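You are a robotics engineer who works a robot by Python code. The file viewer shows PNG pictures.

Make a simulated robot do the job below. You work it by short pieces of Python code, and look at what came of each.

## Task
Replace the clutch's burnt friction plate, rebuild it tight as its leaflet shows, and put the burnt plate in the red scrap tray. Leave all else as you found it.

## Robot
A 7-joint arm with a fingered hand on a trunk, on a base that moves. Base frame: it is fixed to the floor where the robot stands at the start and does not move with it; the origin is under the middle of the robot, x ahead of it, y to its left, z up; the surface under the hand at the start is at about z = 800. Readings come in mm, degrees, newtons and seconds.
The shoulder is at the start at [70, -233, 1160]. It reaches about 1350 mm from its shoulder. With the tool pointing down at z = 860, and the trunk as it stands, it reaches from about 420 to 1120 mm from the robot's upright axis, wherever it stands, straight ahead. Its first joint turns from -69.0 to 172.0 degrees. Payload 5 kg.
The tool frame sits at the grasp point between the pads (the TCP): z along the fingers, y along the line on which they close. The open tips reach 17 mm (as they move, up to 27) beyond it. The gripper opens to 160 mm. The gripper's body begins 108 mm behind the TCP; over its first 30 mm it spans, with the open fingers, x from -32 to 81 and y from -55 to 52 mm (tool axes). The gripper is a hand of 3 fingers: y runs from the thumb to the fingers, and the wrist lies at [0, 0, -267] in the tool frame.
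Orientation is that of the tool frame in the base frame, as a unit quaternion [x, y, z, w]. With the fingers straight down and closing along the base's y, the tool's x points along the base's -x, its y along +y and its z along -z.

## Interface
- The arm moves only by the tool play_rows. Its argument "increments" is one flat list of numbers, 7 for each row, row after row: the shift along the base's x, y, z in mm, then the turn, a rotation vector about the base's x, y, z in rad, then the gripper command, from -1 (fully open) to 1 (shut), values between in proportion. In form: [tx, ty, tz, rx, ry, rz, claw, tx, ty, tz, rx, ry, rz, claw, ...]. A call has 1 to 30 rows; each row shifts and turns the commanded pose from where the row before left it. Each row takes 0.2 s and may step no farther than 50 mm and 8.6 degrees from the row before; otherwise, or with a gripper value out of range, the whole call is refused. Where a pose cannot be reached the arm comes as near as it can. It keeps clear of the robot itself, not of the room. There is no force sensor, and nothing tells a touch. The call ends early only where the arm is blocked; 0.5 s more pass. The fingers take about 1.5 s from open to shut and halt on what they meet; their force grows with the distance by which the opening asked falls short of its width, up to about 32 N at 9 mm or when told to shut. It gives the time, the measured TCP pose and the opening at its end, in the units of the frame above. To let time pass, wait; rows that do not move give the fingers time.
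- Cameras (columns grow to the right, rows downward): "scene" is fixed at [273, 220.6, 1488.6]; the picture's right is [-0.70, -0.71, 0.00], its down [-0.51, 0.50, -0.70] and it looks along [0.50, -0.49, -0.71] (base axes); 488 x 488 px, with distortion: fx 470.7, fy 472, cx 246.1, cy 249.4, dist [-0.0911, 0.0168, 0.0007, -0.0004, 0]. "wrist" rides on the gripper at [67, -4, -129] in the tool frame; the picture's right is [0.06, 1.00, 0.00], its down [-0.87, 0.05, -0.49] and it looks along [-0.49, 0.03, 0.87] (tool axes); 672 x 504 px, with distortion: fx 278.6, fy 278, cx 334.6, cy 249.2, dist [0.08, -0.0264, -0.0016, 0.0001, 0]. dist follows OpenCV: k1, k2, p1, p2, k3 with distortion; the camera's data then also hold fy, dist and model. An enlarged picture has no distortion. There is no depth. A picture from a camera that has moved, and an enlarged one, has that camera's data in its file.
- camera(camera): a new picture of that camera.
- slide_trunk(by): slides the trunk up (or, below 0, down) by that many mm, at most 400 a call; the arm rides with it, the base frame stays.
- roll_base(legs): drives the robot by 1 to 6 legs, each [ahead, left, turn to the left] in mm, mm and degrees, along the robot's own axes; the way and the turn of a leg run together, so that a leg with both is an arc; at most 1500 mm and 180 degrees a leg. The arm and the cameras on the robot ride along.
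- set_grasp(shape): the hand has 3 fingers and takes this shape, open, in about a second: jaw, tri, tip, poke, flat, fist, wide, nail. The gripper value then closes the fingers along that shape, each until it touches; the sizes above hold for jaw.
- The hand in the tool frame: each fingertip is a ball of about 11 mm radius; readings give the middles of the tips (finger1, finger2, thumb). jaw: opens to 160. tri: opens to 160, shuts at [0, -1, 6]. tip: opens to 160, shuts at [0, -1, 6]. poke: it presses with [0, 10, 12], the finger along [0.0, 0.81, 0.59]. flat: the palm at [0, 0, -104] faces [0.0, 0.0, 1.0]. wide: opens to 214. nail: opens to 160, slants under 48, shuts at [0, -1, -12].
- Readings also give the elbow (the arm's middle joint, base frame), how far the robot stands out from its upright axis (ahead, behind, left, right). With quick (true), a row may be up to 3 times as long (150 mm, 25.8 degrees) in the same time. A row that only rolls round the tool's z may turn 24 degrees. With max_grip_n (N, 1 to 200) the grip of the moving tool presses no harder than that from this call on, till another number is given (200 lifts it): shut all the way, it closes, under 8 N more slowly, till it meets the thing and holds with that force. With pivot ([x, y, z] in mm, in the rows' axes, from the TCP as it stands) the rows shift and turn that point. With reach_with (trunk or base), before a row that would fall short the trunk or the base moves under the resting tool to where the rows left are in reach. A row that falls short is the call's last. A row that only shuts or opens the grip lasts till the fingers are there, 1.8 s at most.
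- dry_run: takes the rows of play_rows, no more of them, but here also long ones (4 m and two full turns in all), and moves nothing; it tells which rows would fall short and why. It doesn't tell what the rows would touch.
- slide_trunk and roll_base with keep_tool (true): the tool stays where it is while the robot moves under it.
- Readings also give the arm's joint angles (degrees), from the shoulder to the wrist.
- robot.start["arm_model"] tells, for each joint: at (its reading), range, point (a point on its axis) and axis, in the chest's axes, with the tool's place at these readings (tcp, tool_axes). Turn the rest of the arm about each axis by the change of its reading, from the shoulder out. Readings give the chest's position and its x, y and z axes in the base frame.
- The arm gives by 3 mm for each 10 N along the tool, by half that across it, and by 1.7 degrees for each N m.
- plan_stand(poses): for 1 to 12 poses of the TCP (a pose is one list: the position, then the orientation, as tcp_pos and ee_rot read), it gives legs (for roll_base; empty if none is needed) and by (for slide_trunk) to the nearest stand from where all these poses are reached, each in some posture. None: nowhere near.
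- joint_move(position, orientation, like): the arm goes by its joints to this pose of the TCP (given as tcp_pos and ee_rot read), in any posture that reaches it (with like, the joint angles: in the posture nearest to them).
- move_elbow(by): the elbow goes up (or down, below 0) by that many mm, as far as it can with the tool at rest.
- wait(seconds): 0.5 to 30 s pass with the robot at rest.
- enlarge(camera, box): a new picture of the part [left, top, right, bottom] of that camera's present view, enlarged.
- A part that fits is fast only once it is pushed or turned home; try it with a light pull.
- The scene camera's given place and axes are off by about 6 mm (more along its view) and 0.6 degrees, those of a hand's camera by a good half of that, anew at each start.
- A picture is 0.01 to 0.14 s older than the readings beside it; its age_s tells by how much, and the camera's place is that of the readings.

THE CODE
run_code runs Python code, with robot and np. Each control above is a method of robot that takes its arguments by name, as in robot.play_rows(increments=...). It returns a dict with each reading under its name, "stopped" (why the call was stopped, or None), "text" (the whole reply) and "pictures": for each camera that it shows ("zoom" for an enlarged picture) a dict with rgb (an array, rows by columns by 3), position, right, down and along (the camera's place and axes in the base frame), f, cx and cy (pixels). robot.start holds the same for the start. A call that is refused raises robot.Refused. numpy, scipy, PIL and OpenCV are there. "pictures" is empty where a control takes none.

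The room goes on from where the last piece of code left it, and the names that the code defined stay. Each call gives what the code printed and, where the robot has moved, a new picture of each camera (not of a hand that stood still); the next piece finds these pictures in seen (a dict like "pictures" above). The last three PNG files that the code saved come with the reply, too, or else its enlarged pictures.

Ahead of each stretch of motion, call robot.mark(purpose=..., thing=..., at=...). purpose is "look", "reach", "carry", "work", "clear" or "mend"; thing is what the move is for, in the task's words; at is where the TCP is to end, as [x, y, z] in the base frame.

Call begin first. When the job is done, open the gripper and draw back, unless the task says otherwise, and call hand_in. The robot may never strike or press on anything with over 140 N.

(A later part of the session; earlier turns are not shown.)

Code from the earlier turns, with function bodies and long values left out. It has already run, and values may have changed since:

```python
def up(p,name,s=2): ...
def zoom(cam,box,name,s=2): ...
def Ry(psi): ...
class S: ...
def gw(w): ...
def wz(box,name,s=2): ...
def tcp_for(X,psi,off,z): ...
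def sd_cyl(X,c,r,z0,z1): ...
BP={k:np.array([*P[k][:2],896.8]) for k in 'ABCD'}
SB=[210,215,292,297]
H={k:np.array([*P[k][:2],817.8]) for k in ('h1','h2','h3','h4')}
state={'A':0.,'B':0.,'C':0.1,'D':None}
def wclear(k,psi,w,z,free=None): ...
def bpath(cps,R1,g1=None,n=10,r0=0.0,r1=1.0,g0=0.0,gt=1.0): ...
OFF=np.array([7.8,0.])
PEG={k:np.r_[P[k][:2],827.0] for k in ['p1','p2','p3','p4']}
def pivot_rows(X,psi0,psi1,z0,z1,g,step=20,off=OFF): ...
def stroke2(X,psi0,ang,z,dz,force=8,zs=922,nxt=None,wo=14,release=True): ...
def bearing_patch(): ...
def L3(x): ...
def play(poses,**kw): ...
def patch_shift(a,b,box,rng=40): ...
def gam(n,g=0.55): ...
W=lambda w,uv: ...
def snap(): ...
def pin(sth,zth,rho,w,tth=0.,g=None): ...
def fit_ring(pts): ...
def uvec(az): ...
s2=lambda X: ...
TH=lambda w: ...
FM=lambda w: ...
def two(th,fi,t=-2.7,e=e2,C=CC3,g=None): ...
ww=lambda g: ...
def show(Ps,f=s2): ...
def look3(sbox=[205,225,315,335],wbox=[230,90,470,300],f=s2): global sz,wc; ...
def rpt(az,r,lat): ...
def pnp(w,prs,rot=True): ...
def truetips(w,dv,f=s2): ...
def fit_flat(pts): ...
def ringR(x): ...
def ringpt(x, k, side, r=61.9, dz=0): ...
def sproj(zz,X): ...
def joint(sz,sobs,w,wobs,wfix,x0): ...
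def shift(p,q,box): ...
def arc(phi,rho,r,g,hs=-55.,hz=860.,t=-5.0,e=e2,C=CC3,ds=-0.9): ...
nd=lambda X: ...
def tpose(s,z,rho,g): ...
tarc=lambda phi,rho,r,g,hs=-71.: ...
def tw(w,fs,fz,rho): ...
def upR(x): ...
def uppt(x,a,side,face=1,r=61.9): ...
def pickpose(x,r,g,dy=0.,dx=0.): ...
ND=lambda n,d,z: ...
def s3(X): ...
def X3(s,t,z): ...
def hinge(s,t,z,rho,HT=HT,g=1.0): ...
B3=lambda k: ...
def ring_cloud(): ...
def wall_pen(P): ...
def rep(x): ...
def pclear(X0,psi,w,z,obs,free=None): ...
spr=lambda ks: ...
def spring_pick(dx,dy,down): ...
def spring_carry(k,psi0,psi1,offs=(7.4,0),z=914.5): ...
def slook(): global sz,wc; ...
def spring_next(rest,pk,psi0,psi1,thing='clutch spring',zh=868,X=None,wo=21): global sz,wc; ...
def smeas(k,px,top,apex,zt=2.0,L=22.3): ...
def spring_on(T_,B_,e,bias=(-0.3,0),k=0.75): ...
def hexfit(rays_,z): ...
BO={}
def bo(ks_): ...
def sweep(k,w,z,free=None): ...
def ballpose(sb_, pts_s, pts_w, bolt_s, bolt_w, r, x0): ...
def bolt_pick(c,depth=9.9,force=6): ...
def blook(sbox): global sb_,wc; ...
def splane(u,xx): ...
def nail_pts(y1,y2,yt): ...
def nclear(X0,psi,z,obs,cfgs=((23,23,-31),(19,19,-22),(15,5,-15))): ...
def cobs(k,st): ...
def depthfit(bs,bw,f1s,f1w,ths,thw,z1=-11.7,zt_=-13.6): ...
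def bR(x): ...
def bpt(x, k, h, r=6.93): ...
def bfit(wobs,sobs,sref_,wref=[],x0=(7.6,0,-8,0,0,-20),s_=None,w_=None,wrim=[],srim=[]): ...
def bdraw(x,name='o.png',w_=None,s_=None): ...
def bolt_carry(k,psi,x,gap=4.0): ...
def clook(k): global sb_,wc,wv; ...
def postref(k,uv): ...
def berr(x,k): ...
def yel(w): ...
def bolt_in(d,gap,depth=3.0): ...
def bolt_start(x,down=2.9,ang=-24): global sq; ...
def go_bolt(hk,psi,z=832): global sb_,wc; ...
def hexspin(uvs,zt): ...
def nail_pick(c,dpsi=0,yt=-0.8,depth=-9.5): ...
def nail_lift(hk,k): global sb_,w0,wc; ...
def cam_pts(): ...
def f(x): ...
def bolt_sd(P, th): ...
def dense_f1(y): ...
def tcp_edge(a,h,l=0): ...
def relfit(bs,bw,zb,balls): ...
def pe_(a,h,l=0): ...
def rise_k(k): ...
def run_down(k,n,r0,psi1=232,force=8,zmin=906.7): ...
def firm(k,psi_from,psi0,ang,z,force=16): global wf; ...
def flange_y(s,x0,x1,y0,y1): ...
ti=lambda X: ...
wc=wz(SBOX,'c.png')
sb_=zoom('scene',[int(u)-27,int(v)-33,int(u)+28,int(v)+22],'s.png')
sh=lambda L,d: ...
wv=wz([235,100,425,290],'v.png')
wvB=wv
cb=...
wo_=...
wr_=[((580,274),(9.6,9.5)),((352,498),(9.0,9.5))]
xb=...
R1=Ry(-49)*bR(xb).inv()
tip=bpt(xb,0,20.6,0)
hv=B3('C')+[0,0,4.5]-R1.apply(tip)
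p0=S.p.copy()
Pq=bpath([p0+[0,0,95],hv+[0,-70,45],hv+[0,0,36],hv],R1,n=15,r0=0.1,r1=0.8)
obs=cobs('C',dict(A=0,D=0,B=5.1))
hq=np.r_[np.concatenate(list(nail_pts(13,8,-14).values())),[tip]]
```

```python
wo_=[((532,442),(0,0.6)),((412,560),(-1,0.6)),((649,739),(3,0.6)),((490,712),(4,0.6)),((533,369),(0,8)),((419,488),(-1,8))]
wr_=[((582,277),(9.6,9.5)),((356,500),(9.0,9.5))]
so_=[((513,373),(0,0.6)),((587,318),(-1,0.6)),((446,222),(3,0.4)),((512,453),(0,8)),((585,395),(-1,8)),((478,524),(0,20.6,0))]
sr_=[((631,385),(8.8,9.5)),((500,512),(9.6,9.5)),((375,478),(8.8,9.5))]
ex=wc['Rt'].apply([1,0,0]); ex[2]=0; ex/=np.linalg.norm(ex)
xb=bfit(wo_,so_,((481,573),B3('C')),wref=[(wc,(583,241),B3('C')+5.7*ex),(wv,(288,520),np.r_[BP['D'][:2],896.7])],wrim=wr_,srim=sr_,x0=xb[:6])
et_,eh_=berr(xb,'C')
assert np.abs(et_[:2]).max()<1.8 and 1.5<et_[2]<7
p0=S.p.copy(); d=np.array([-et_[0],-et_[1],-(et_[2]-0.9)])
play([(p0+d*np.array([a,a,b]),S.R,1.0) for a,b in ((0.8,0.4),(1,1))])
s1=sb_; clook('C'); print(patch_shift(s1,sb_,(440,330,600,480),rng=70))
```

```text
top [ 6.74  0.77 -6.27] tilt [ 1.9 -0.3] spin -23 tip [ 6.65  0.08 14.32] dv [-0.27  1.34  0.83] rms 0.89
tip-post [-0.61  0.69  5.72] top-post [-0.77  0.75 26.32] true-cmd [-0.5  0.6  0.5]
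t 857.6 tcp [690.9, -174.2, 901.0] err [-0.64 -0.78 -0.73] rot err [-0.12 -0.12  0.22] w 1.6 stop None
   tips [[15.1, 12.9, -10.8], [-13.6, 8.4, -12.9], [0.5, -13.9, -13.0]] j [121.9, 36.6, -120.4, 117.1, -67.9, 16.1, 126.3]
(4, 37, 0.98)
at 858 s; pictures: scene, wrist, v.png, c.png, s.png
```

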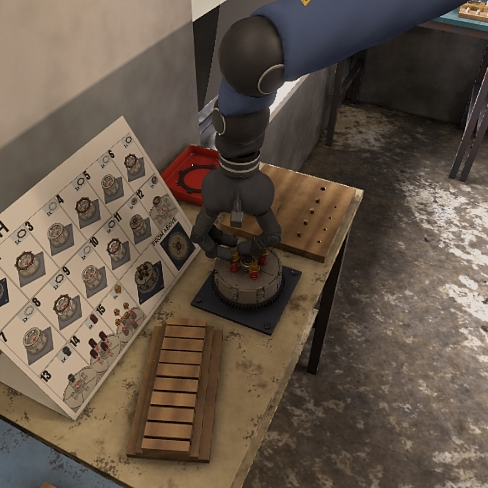

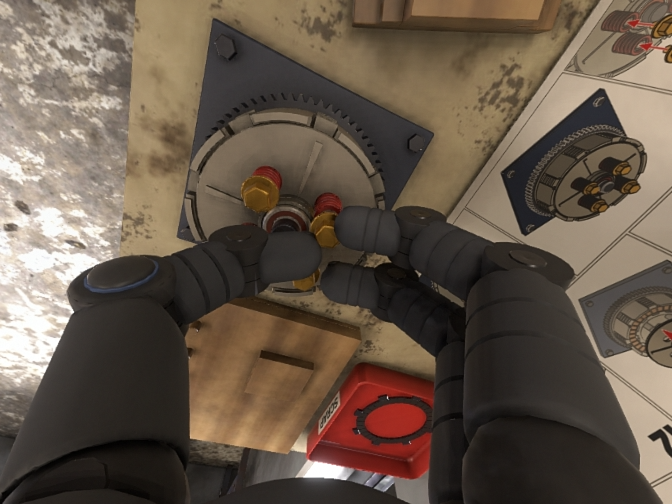

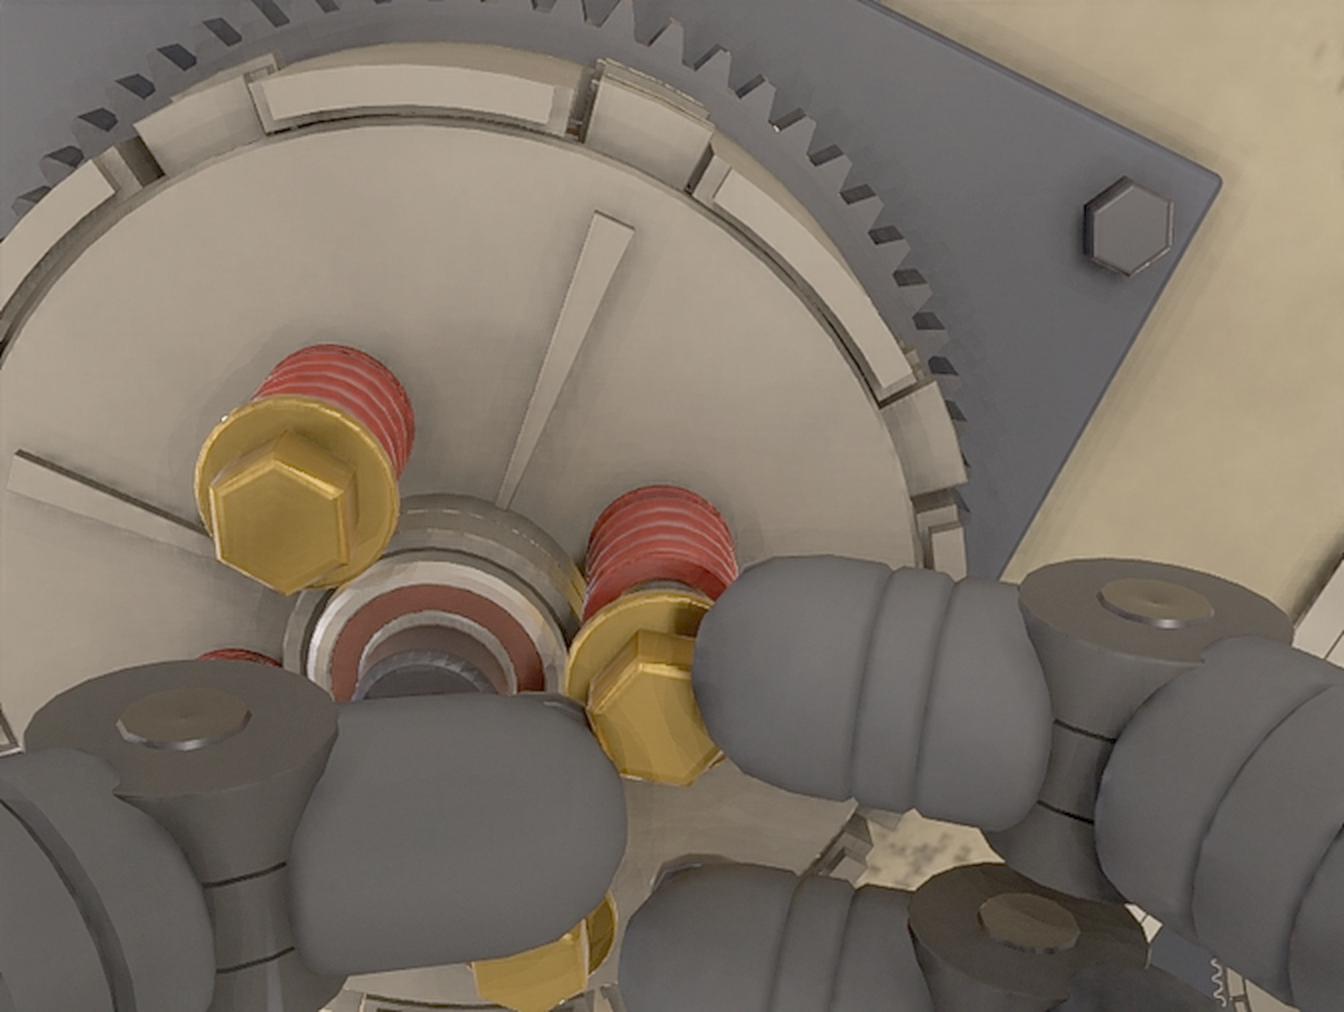

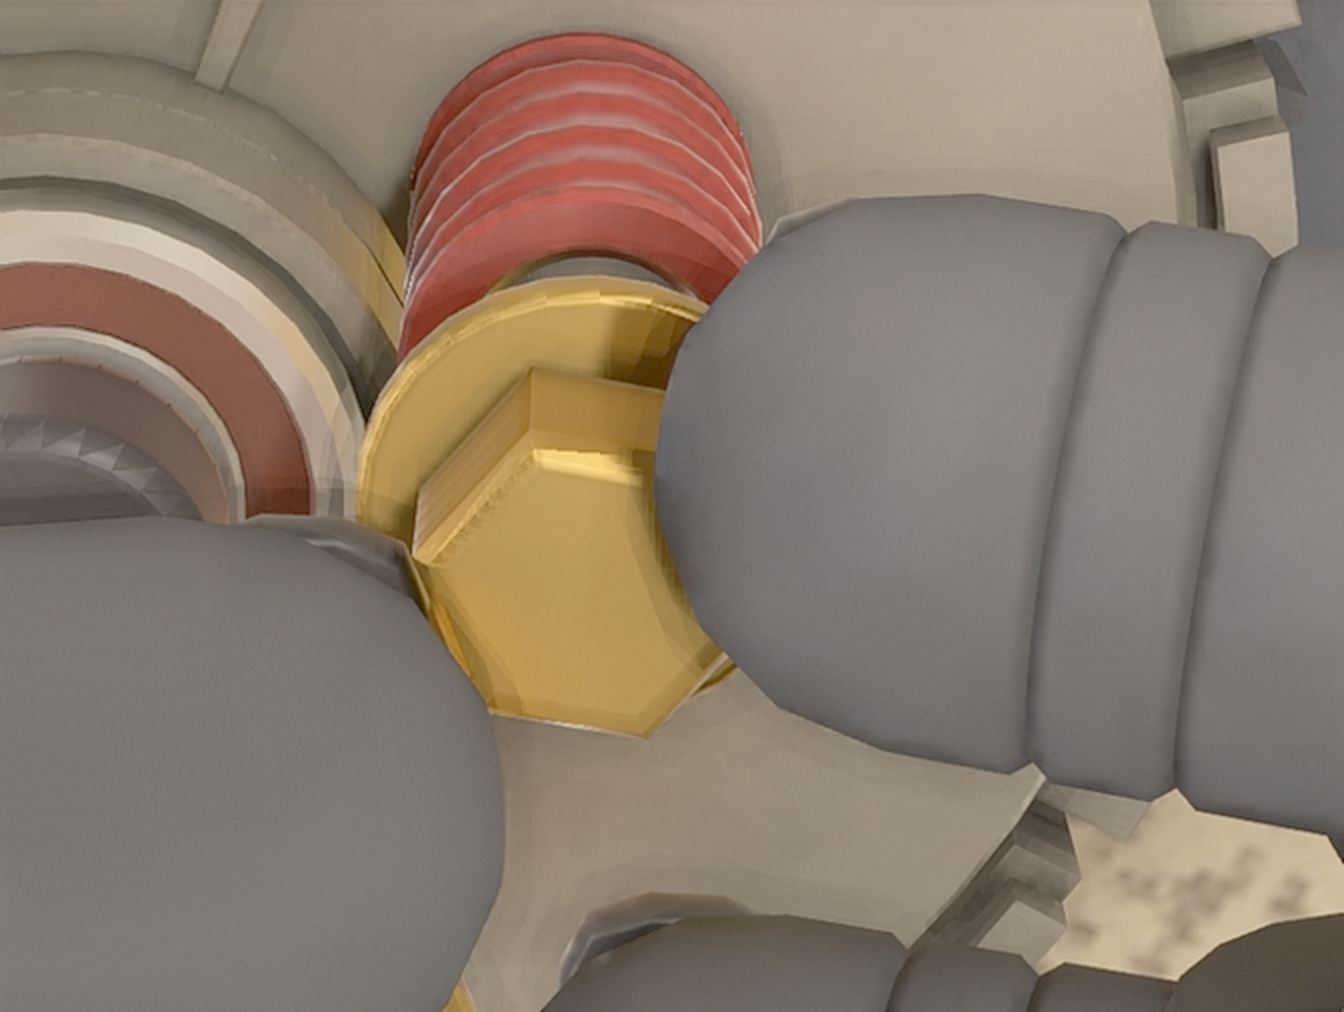

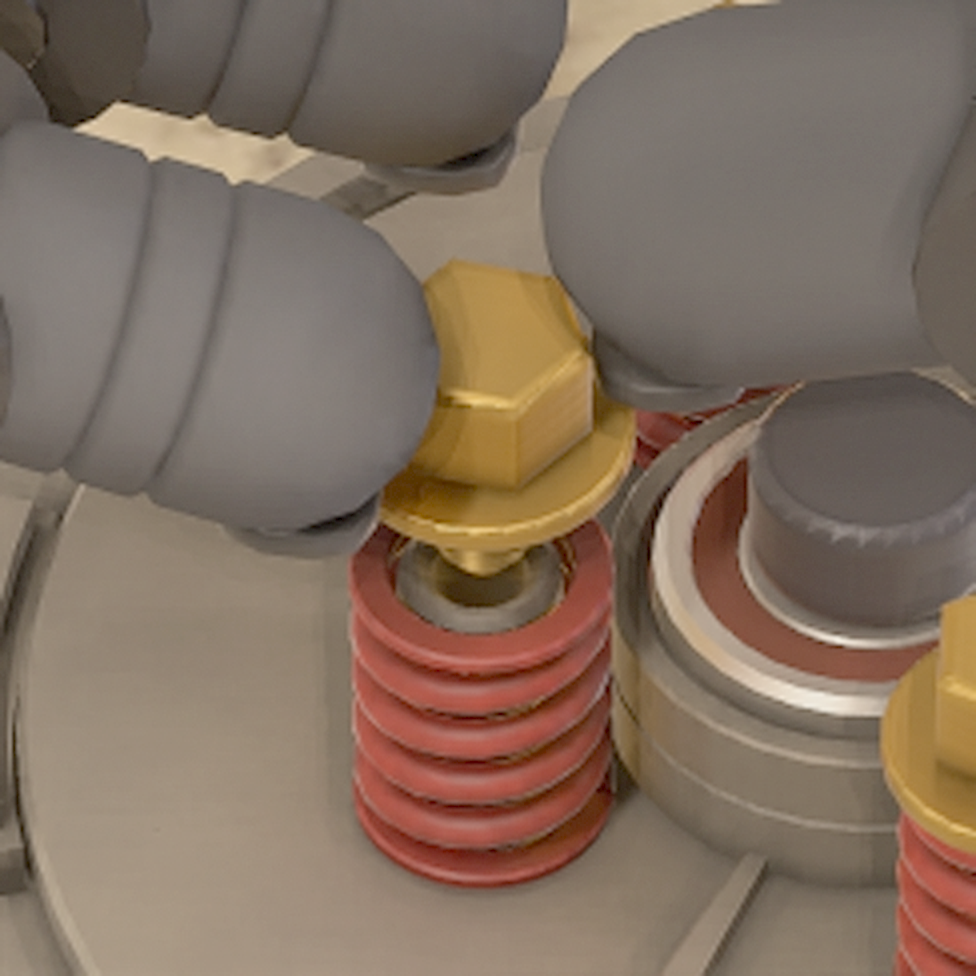

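```python
xb=bfit(wo_,sh(so_,(4.5,37)),((481,573),B3('C')),wref=[(wc,(588,258),B3('C')+5.7*ex),(wv,(279,527),np.r_[BP['D'][:2],896.7])],wrim=wr_,srim=sh(sr_,(4.5,37)),x0=xb[:6])
et_,eh_=berr(xb,'C')
assert np.abs(et_[:2]).max()<1.0
p0=S.p.copy(); d=np.array([-et_[0],-et_[1],0])*0.8
play([(p0+d+[0,0,-z_],S.R,1.0) for z_ in (0.4,et_[2]+0.8,et_[2]+2.3)])
w1=wc; s1=sb_; clook('C'); print(patch_shift(w1,wc,(410,370,640,730),rng=30),patch_shift(s1,sb_,(440,370,600,520),rng=60))
```

```text
top [ 6.81  0.77 -6.4 ] tilt [ 2.  -0.1] spin -23 tip [ 6.77  0.07 14.19] dv [-0.8   0.37  0.95] rms 0.89
tip-post [-0.15 -0.03  1.51] top-post [-0.3  -0.02 22.11] true-cmd [-0.6  0.4  1. ]
t 858.5 tcp [691.2, -171.5, 898.8] err [-0.46  1.89  0.88] rot err [-0.12 -0.12  0.22] w 1.6 stop None
   tips [[15.1, 12.9, -10.8], [-13.6, 8.4, -12.9], [0.5, -13.9, -13.0]] j [121.7, 36.5, -120.4, 117.0, -67.8, 15.9, 126.4]
(-6, 1, 0.94) (-6, 35, 0.96)
at 859 s; pictures: scene, wrist, v.png, c.png, s.png
```

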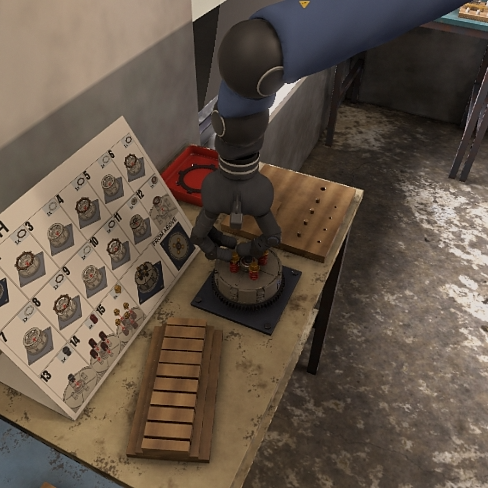

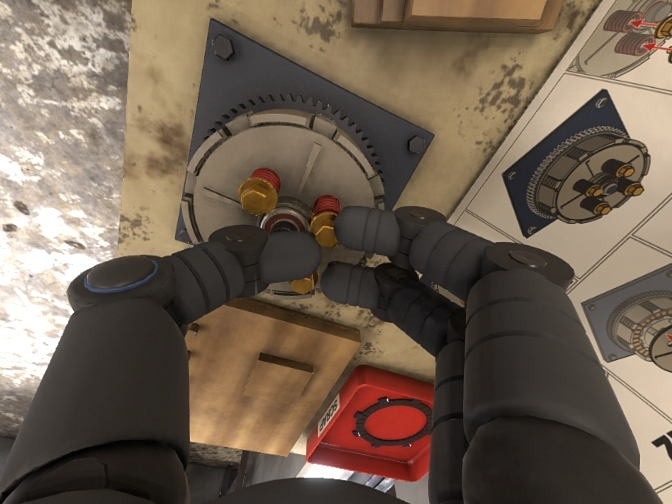

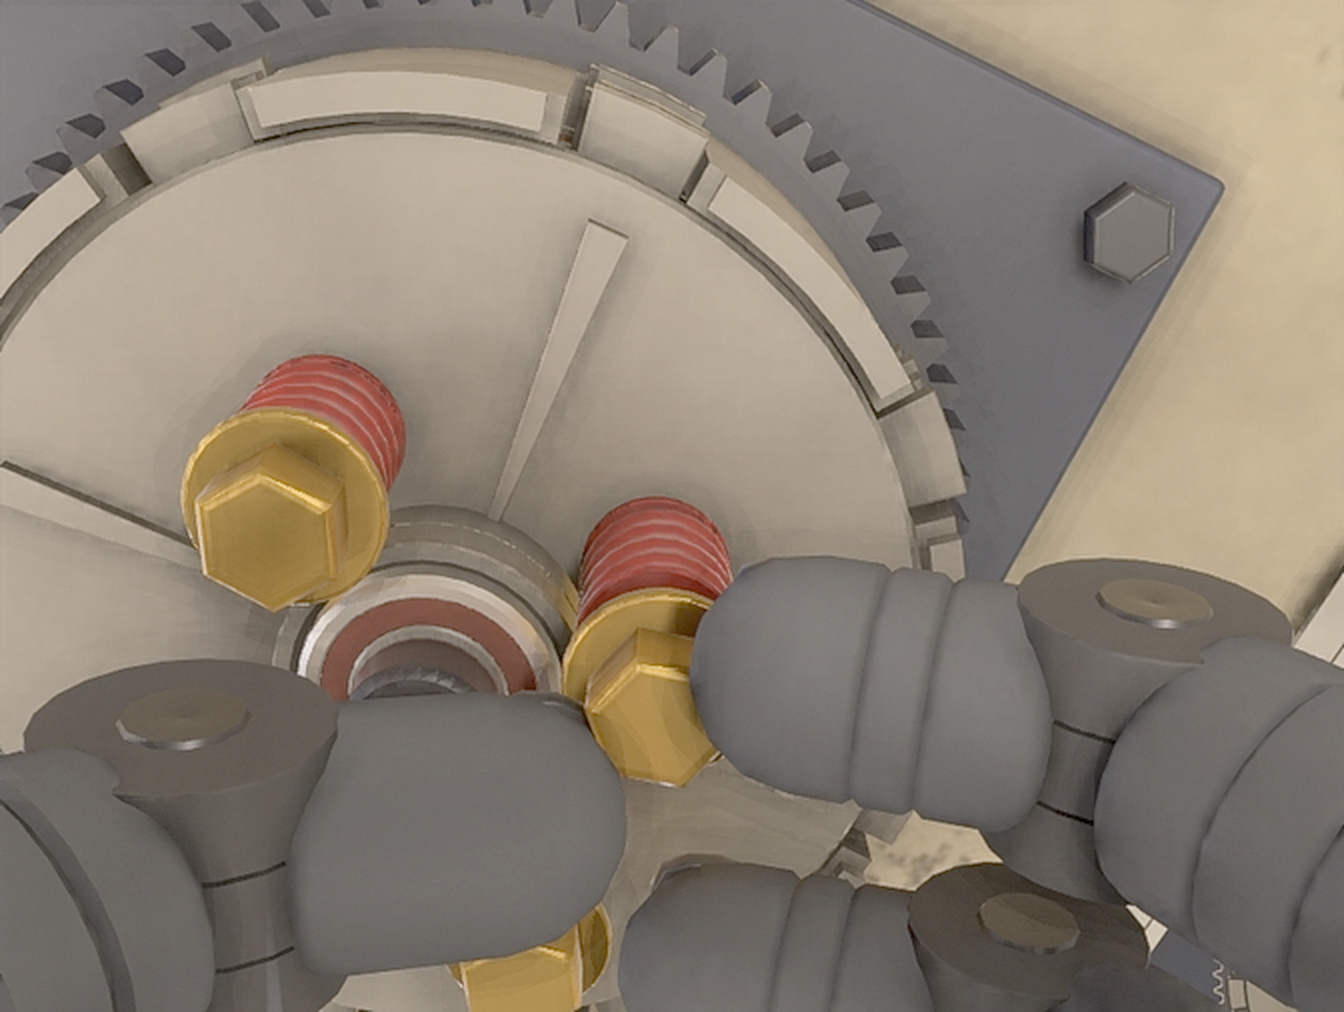

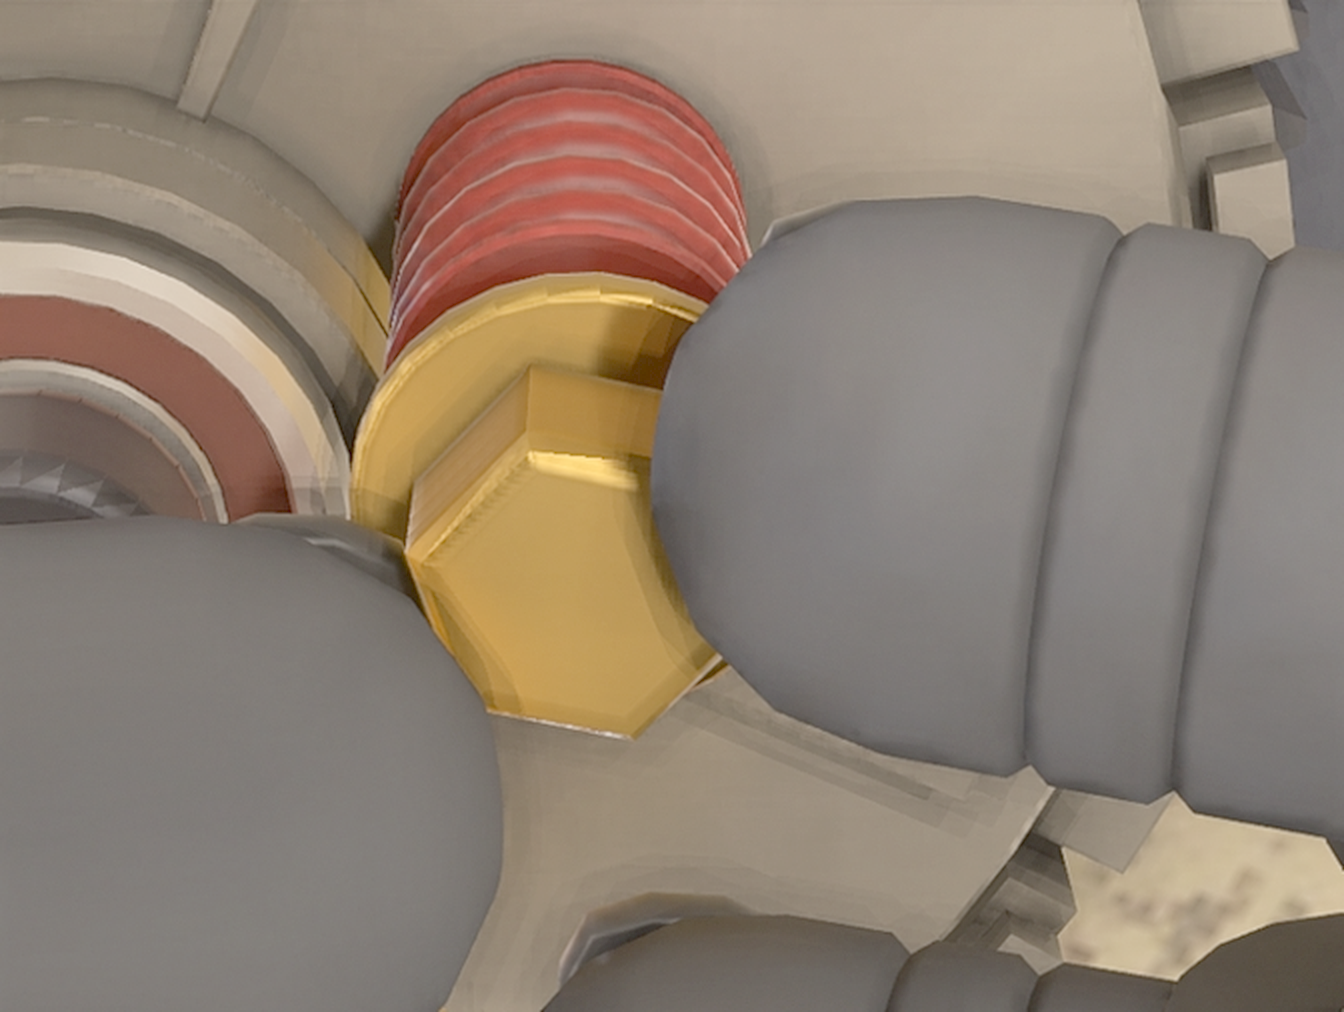

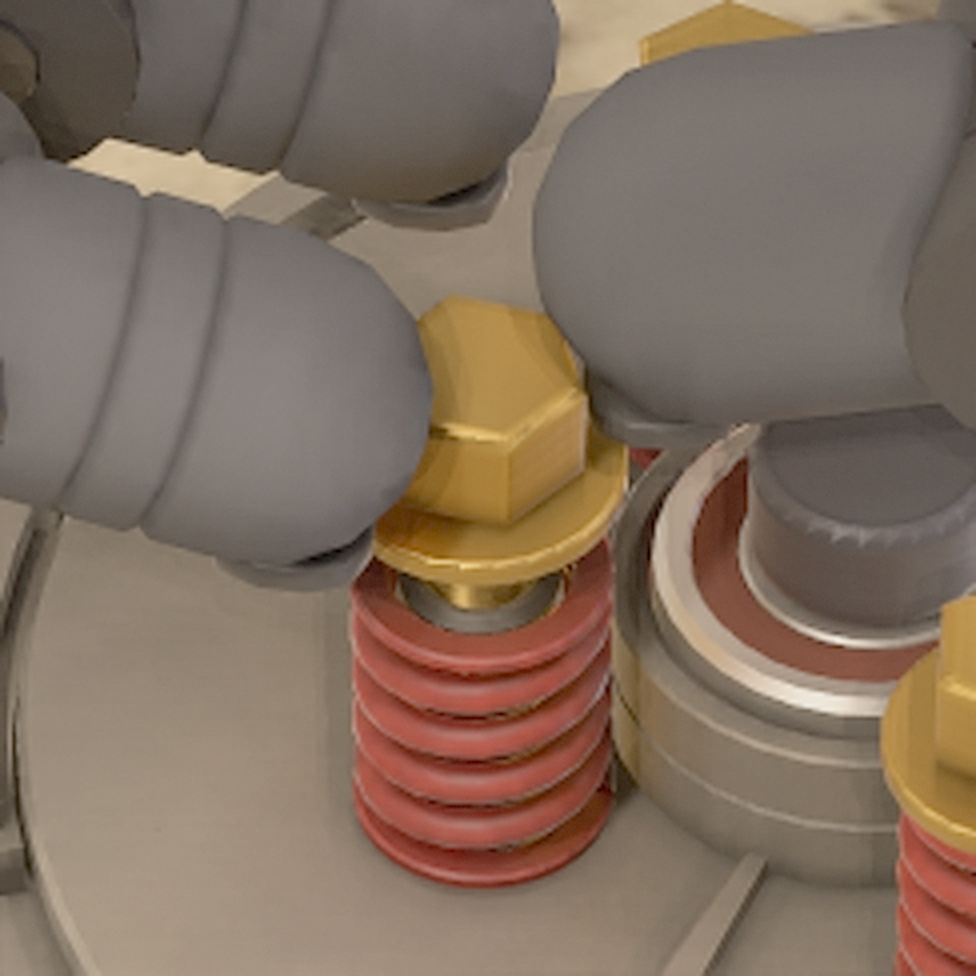

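```python
bolt_start(xb,down=3.3,ang=-20)
wv=wz([205,130,395,310],'v.png'); gam('v.png')
zs_=zoom('scene',SB,'s.png'); gam('s.png'); print('rise C',rise_k('C'))
up(wvB,'b.png'); gam('b.png')
```

```text
t 859.9 tcp [689.1, -173.9, 895.0] err [-0.44  0.53  0.38] rot err [0.17 0.2  0.03] w 1.7 stop None
   tips [[15.1, 12.9, -10.8], [-13.6, 8.4, -12.9], [0.5, -13.9, -13.0]] j [120.6, 36.7, -119.4, 117.4, -68.9, 15.0, 146.7]
t 861.9 tcp [687.9, -173.9, 911.8] err [-1.64  0.53 -0.82] rot err [0.17 0.2  0.19] w 12.0 stop None
   tips [[14.5, 18.3, -10.6], [-14.9, 16.4, -11.4], [0.3, -19.2, -13.2]] j [121.6, 36.9, -118.6, 117.4, -69.9, 16.3, 146.5]
rise C (5.04, 0.0, 0.97)
at 862 s; pictures: scene, wrist, v.png, s.png, b.png
```

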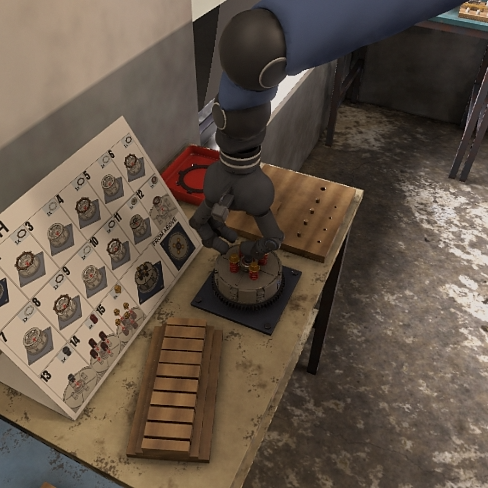

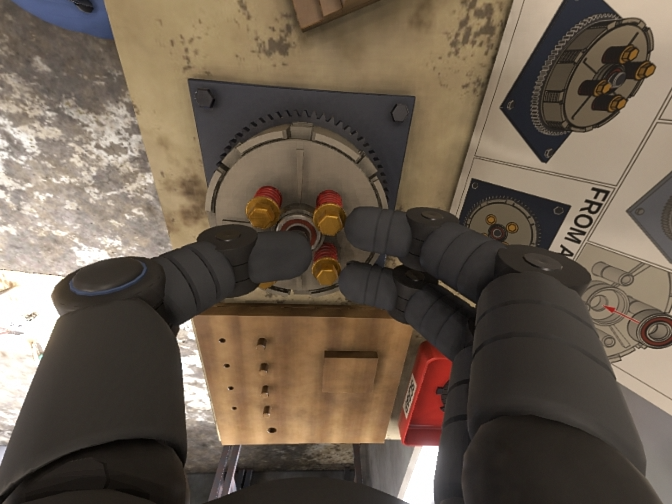

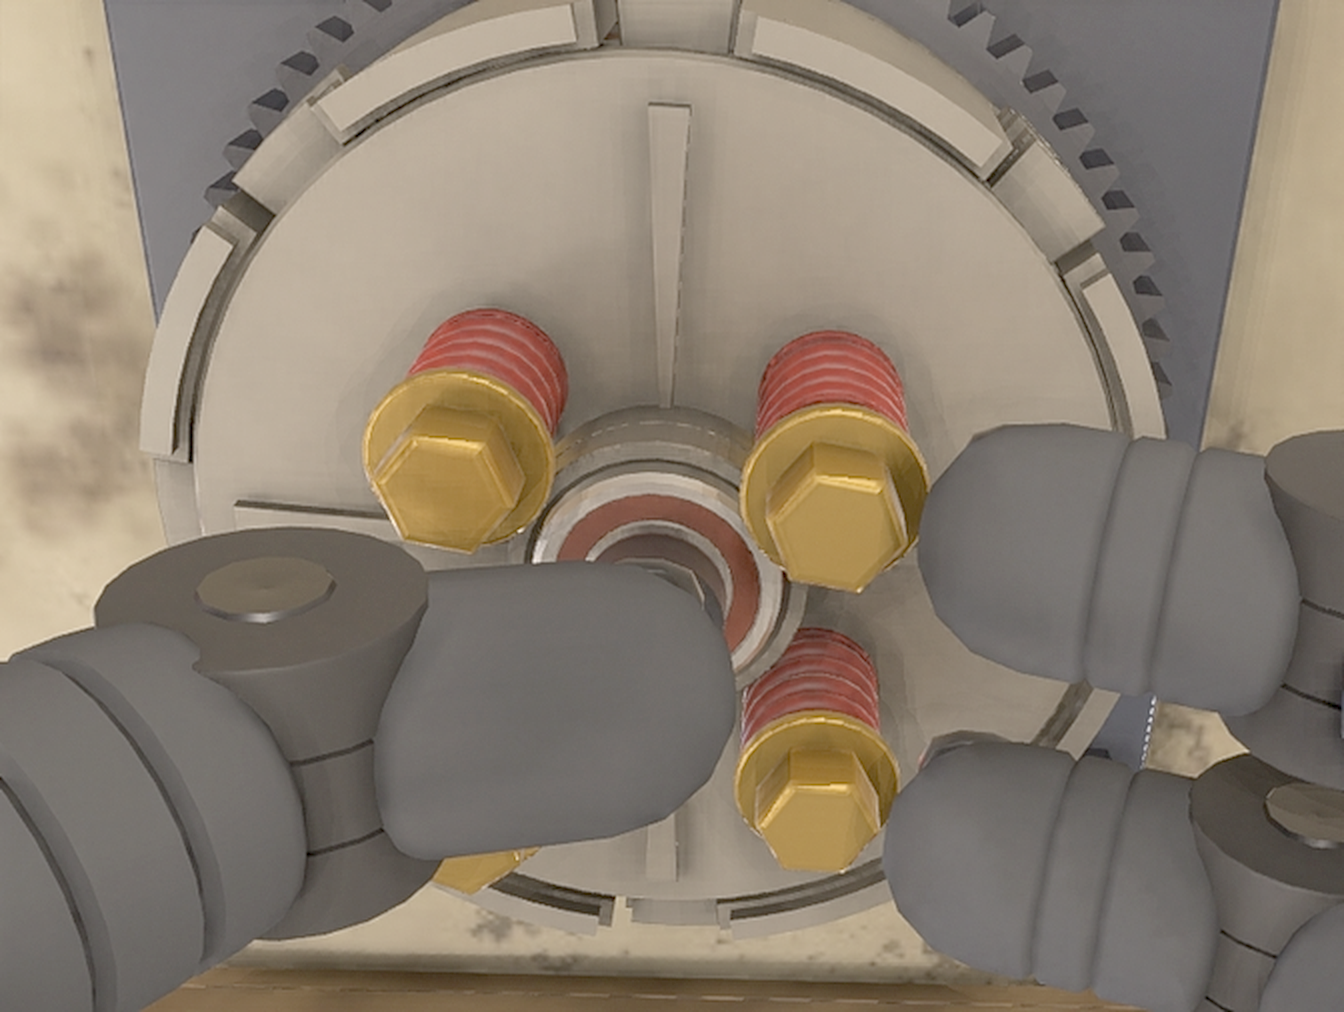

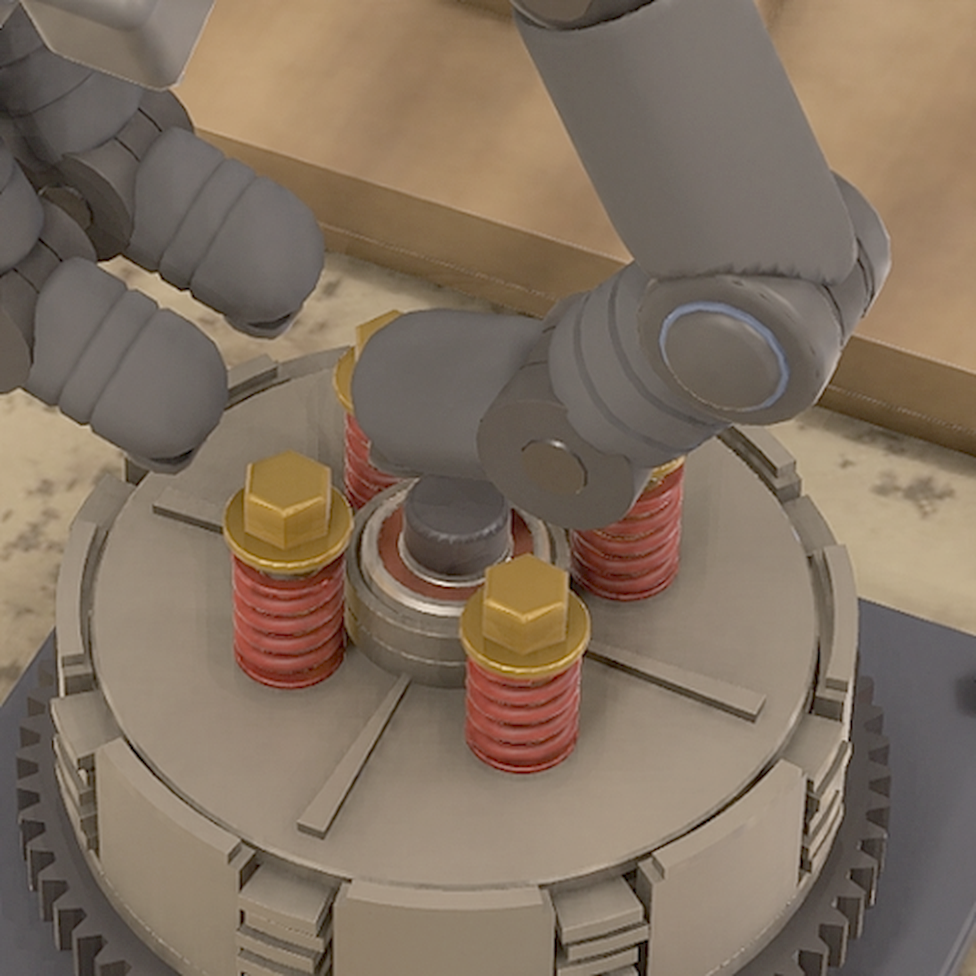

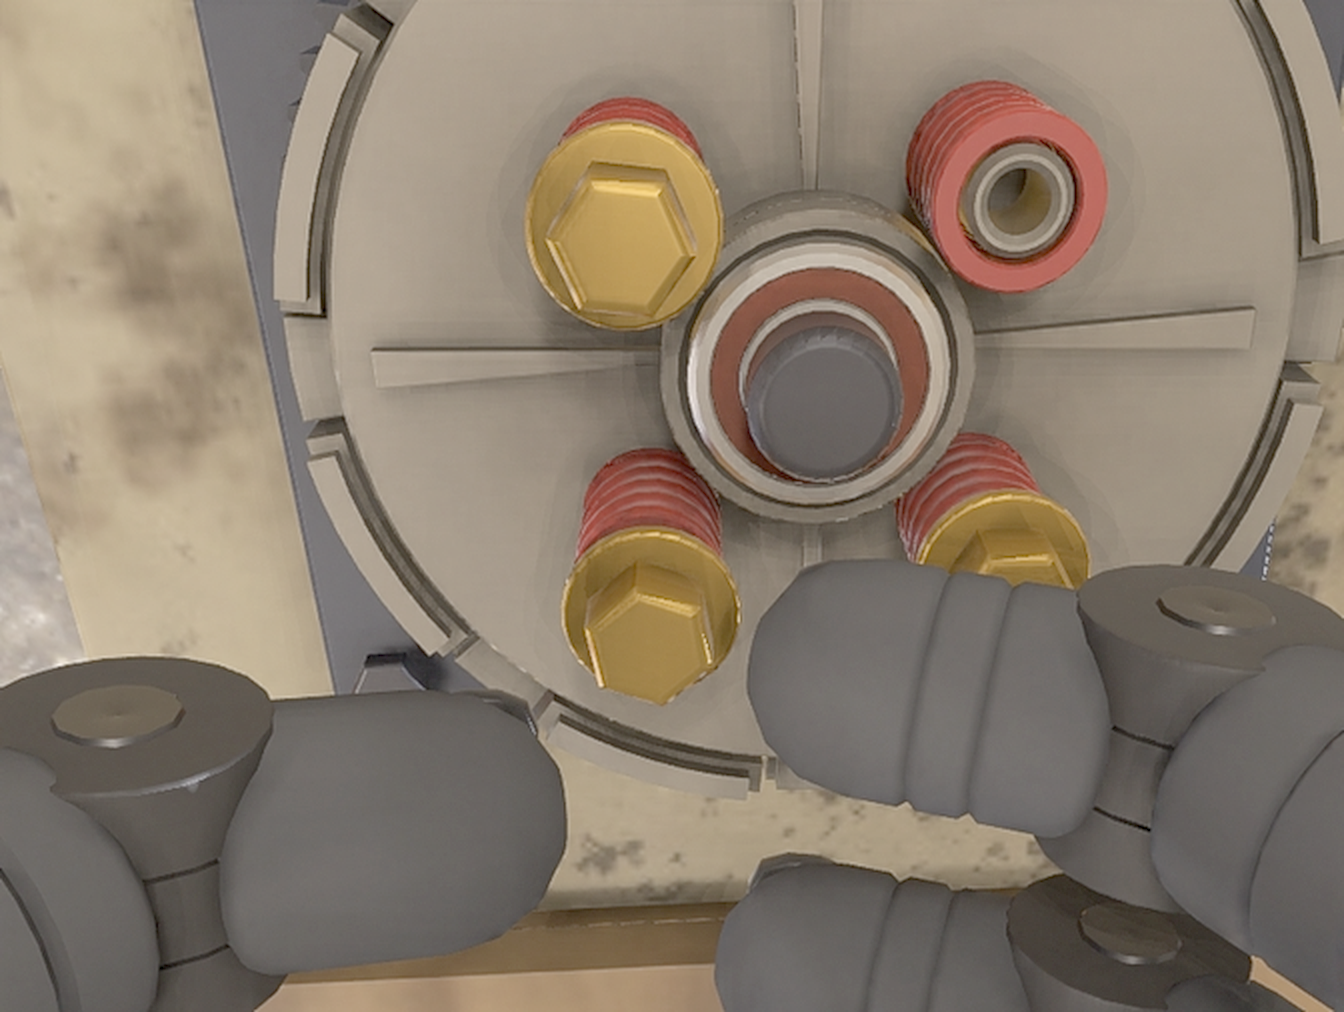

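```python
hC=hexfit([W(wv,q) for q in ((812,475),(885,481),(908,542),(862,592),(790,580),(766,519))],901.6)
hB=hexfit([W(wvB,q) for q in ((637,592),(704,610),(715,667),(661,704),(598,685),(584,626))],901.6)
hA=hexfit([W(wv,q) for q in ((786,785),(853,785),(877,830),(844,872),(782,868),(755,823))],896.4)
hD=hexfit([W(wv,q) for q in ((411,438),(485,442),(516,503),(473,553),(403,541),(372,482))],896.4)
print('C',hC,'\nB',hB,'\nA',hA,'\nD',hD)
for k,st in (('C',dict(A=0,B=5.,C=5.,D=0)),('B',dict(A=0,B=5.,C=0,D=0))):
    state.update(st)
    for z_ in (908.5,907,904.5):
        print(k,z_,{a:min(wclear(k,a,3,z_,free=5).items(),key=lambda t:t[1]) for a in range(-70,245,10) if wclear(k,a,3,z_,free=5)})
```

```text
C (array([ 687.73, -168.77,  901.6 ]), np.float64(13.758062906491723), np.float64(6.805157815918914)) 
B (array([ 665.22, -218.71,  901.6 ]), np.float64(57.162511640476936), np.float64(6.795507795994266)) 
A (array([ 701.2 , -204.56,  896.4 ]), np.float64(19.853361697310635), np.float64(6.757063273172629)) 
D (array([ 652.02, -182.48,  896.4 ]), np.float64(13.709413176010074), np.float64(6.76624284099407))
C 908.5 {170: ('f2n', -0.3), 180: ('f2n', -0.4), 190: ('f2', 0.5)}
C 907 {-70: ('f2', 0.4), 170: ('f2n', -0.3), 180: ('f2n', -0.4), 190: ('f2', -0.4), 200: ('f2', 0.3), 220: ('f2n', 0.3), 230: ('f2n', 0.3), 240: ('f2n', 0.3)}
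C 904.5 {-70: ('thn', -1.0), -60: ('thn', -1.3), -50: ('thn', -1.4), -40: ('thn', -1.4), -30: ('thn', -1.0), -20: ('thn', -0.4), 110: ('f1n', -0.8), 120: ('f1n', -0.8), 130: ('f1n', 0.2), 160: ('f2', 0.4), 170: ('f2', -0.6), 180: ('f2', -0.9), 190: ('f2', -0.9), 200: ('f2', -0.2), 210: ('f2n', 0.8), 220: ('f2n', -2.2), 230: ('f2n', -2.2), 240: ('f2n', -2.2)}
B 908.5 {-10: ('f2n', -0.3), 0: ('f2n', -0.2), 10: ('f2', 0.5), 80: ('f2n', -0.5), 90: ('f2n', -0.7), 100: ('f2', 0.5)}
B 907 {-10: ('f2n', -0.3), 0: ('f2n', -0.2), 10: ('f2', -0.4), 20: ('f2', 0.5), 40: ('f2n', 0.3), 50: ('f2n', 0.3), 60: ('f2n', 0.3), 70: ('f2n', 0.8), 80: ('f2n', -0.6), 90: ('f2n', -0.7), 100: ('f2', -0.7), 110: ('f2', 0.1)}
B 904.5 {-70: ('f1n', -0.9), -60: ('f1n', -0.9), -50: ('f1n', 0.3), -20: ('f2', 0.3), -10: ('f2', -0.6), 0: ('f2', -0.9), 10: ('f2', -0.9), 20: ('f2', -0.1), 30: ('f2n', 0.6), 40: ('f2n', -2.2), 50: ('f2n', -2.2), 60: ('f2n', -2.2), 70: ('f2', 0.1), 80: ('f2', -0.6), 90: ('f2', -0.9), 100: ('f2', -1.1), 110: ('thn', -1.0), 120: ('thn', -1.3), 130: ('thn', -1.4), 140: ('thn', -1.4), 150: ('thn', -1.1), 160: ('thn', -0.4)}
at 862 s; pictures: none, as the robot has not moved
```

```python
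robot.mark(purpose='reach',thing='clutch bolt',at=L3(tcp_for(BP['C'],224.4,OFF,908.5)))
p1=tcp_for(BP['C'],-62,OFF,937)
play(bpath([S.p+[0,0,12],p1],Ry(-62),n=3),quick=True)
r=robot.set_grasp(shape='tip'); S.last=r; S.g=-1.0; print(r['stopped'])
rows=pivot_rows(BP['C'],-62,224.4,937,923,0,step=23.5)
rows=[(p,R,-1+(gw(14)+1)*min(1,(i+1)/7)) for i,(p,R,g) in enumerate(rows)]
play(rows,quick=True,max_grip_n=10)
wv=wz([255,140,425,267],'v.png'); gam('v.png')
```

```text
t 863.0 tcp [689.6, -174.3, 935.0] err [-1.16  0.07 -2.  ] rot err [ 0.2  -0.12  0.25] w 12.0 stop None
   tips [[14.5, 18.3, -10.6], [-14.9, 16.4, -11.4], [0.3, -19.2, -13.2]] j [123.9, 35.8, -119.0, 115.6, -71.1, 20.6, 138.2]
None
t 868.1 tcp [679.6, -173.2, 923.2] err [-1.92 -0.26  0.2 ] rot err [-0.   -0.    0.27] w 14.7 stop None
   tips [[15.0, 18.2, 6.9], [-14.8, 18.1, 5.5], [-0.2, -19.3, 5.0]] j [135.3, 28.0, -138.1, 118.2, -52.1, 23.9, -143.1]
at 868 s; pictures: scene, wrist, v.png
```

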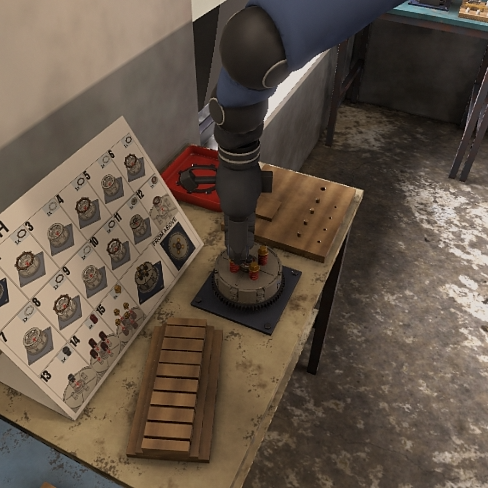

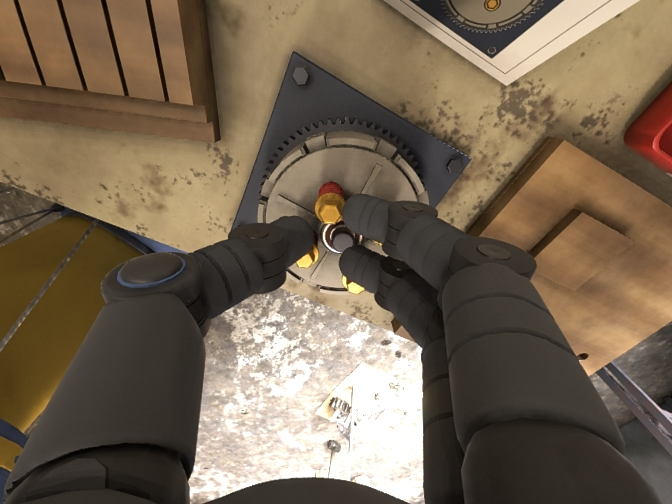

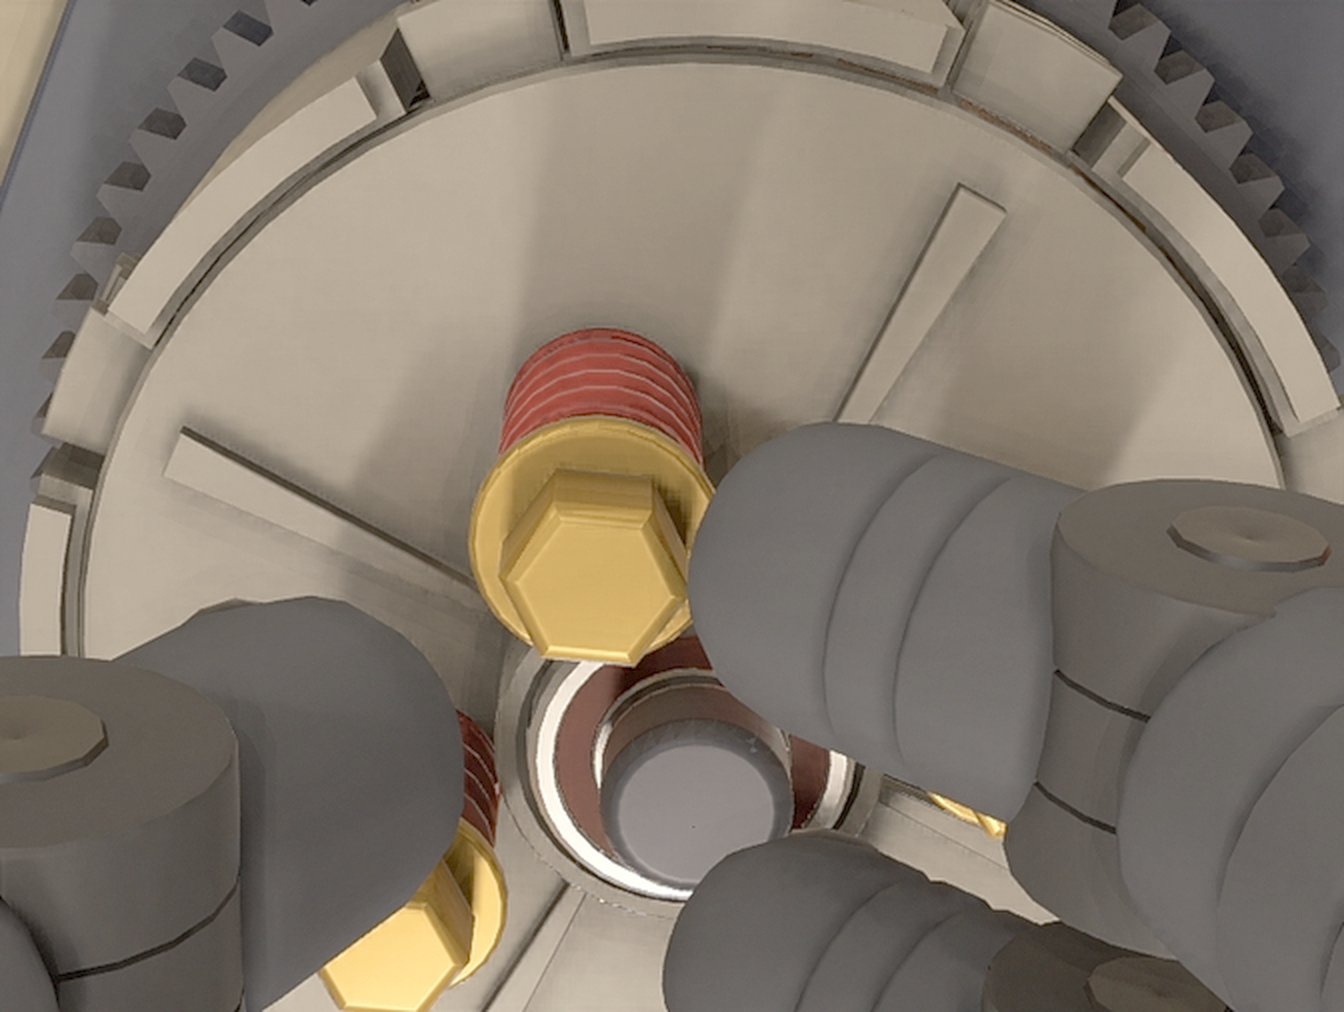

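```python
robot.mark(purpose='work',thing='clutch bolt',at=L3(tcp_for(BP['C'],-68,OFF,907)))
b0=bearing_patch()
stroke2(BP['C'],224.4,-292.4,909,-0.9,force=8)
r1=rise_k('C'); print('RISE',r1,np.abs(bearing_patch()-b0).mean())
if abs(5.04-r1[0]-0.81)<0.25:
    rC=run_down('C',2,r1[0],zmin=907.1)
wv=wz([205,130,395,310],'v.png'); gam('v.png'); zs_=zoom('scene',SB,'s.png'); gam('s.png')
```

```text
rebase [-0.9 -0.7 -2.2] rows 24
t 873.7 tcp [690.9, -173.2, 922.6] err [0.88 1.51 0.6 ] rot err [0.35 0.32 0.59] w 13.2 stop None
   tips [[14.6, 18.5, 6.4], [-15.3, 15.8, 6.1], [-0.9, -18.1, 5.3]] j [120.8, 36.4, -116.6, 115.3, -73.0, 18.9, 143.6]
RISE (4.29, -0.07, 0.97) 19.87506172839506
t 877.4 tcp [681.7, -174.3, 921.6] err [-0.6  -0.67 -0.4 ] rot err [0.16 0.2  0.36] w 14.5 stop None
   tips [[14.6, 18.5, 6.4], [-14.3, 17.4, 5.2], [0.4, -18.7, 4.4]] j [133.9, 29.1, -135.9, 117.7, -54.6, 23.9, -151.6]
rebase [-0.   1.8  0.3] rows 24
t 882.8 tcp [687.9, -174.8, 921.6] err [-2.12 -0.09 -0.4 ] rot err [0.16 0.03 0.59] w 13.1 stop None
   tips [[15.5, 17.4, 6.0], [-15.3, 16.2, 6.3], [-0.7, -18.7, 5.7]] j [121.4, 36.4, -117.5, 115.6, -72.2, 19.0, 143.6]
RISE C (3.43, -0.15, 0.95) bearing 1.7 None
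t 886.5 tcp [680.3, -175.2, 921.7] err [-2.   -1.57 -0.3 ] rot err [0.   0.26 0.46] w 13.8 stop None
   tips [[15.5, 17.4, 6.0], [-15.1, 16.5, 5.5], [0.4, -18.4, 4.8]] j [134.5, 28.7, -137.2, 117.9, -53.3, 24.0, -151.6]
rebase [-0.3 -0.9 -0.5] rows 24
t 891.8 tcp [689.5, -176.9, 920.7] err [-0.52 -2.19 -1.3 ] rot err [ 0.09 -0.06  0.59] w 14.4 stop None
   tips [[15.5, 17.4, 6.0], [-15.4, 14.5, 5.6], [0.3, -17.8, 4.0]] j [122.4, 36.2, -118.7, 115.7, -71.3, 19.3, 143.8]
RISE C (2.58, -0.07, 0.95) bearing 2.1 None
at 892 s; pictures: scene, wrist, v.png, s.png
```

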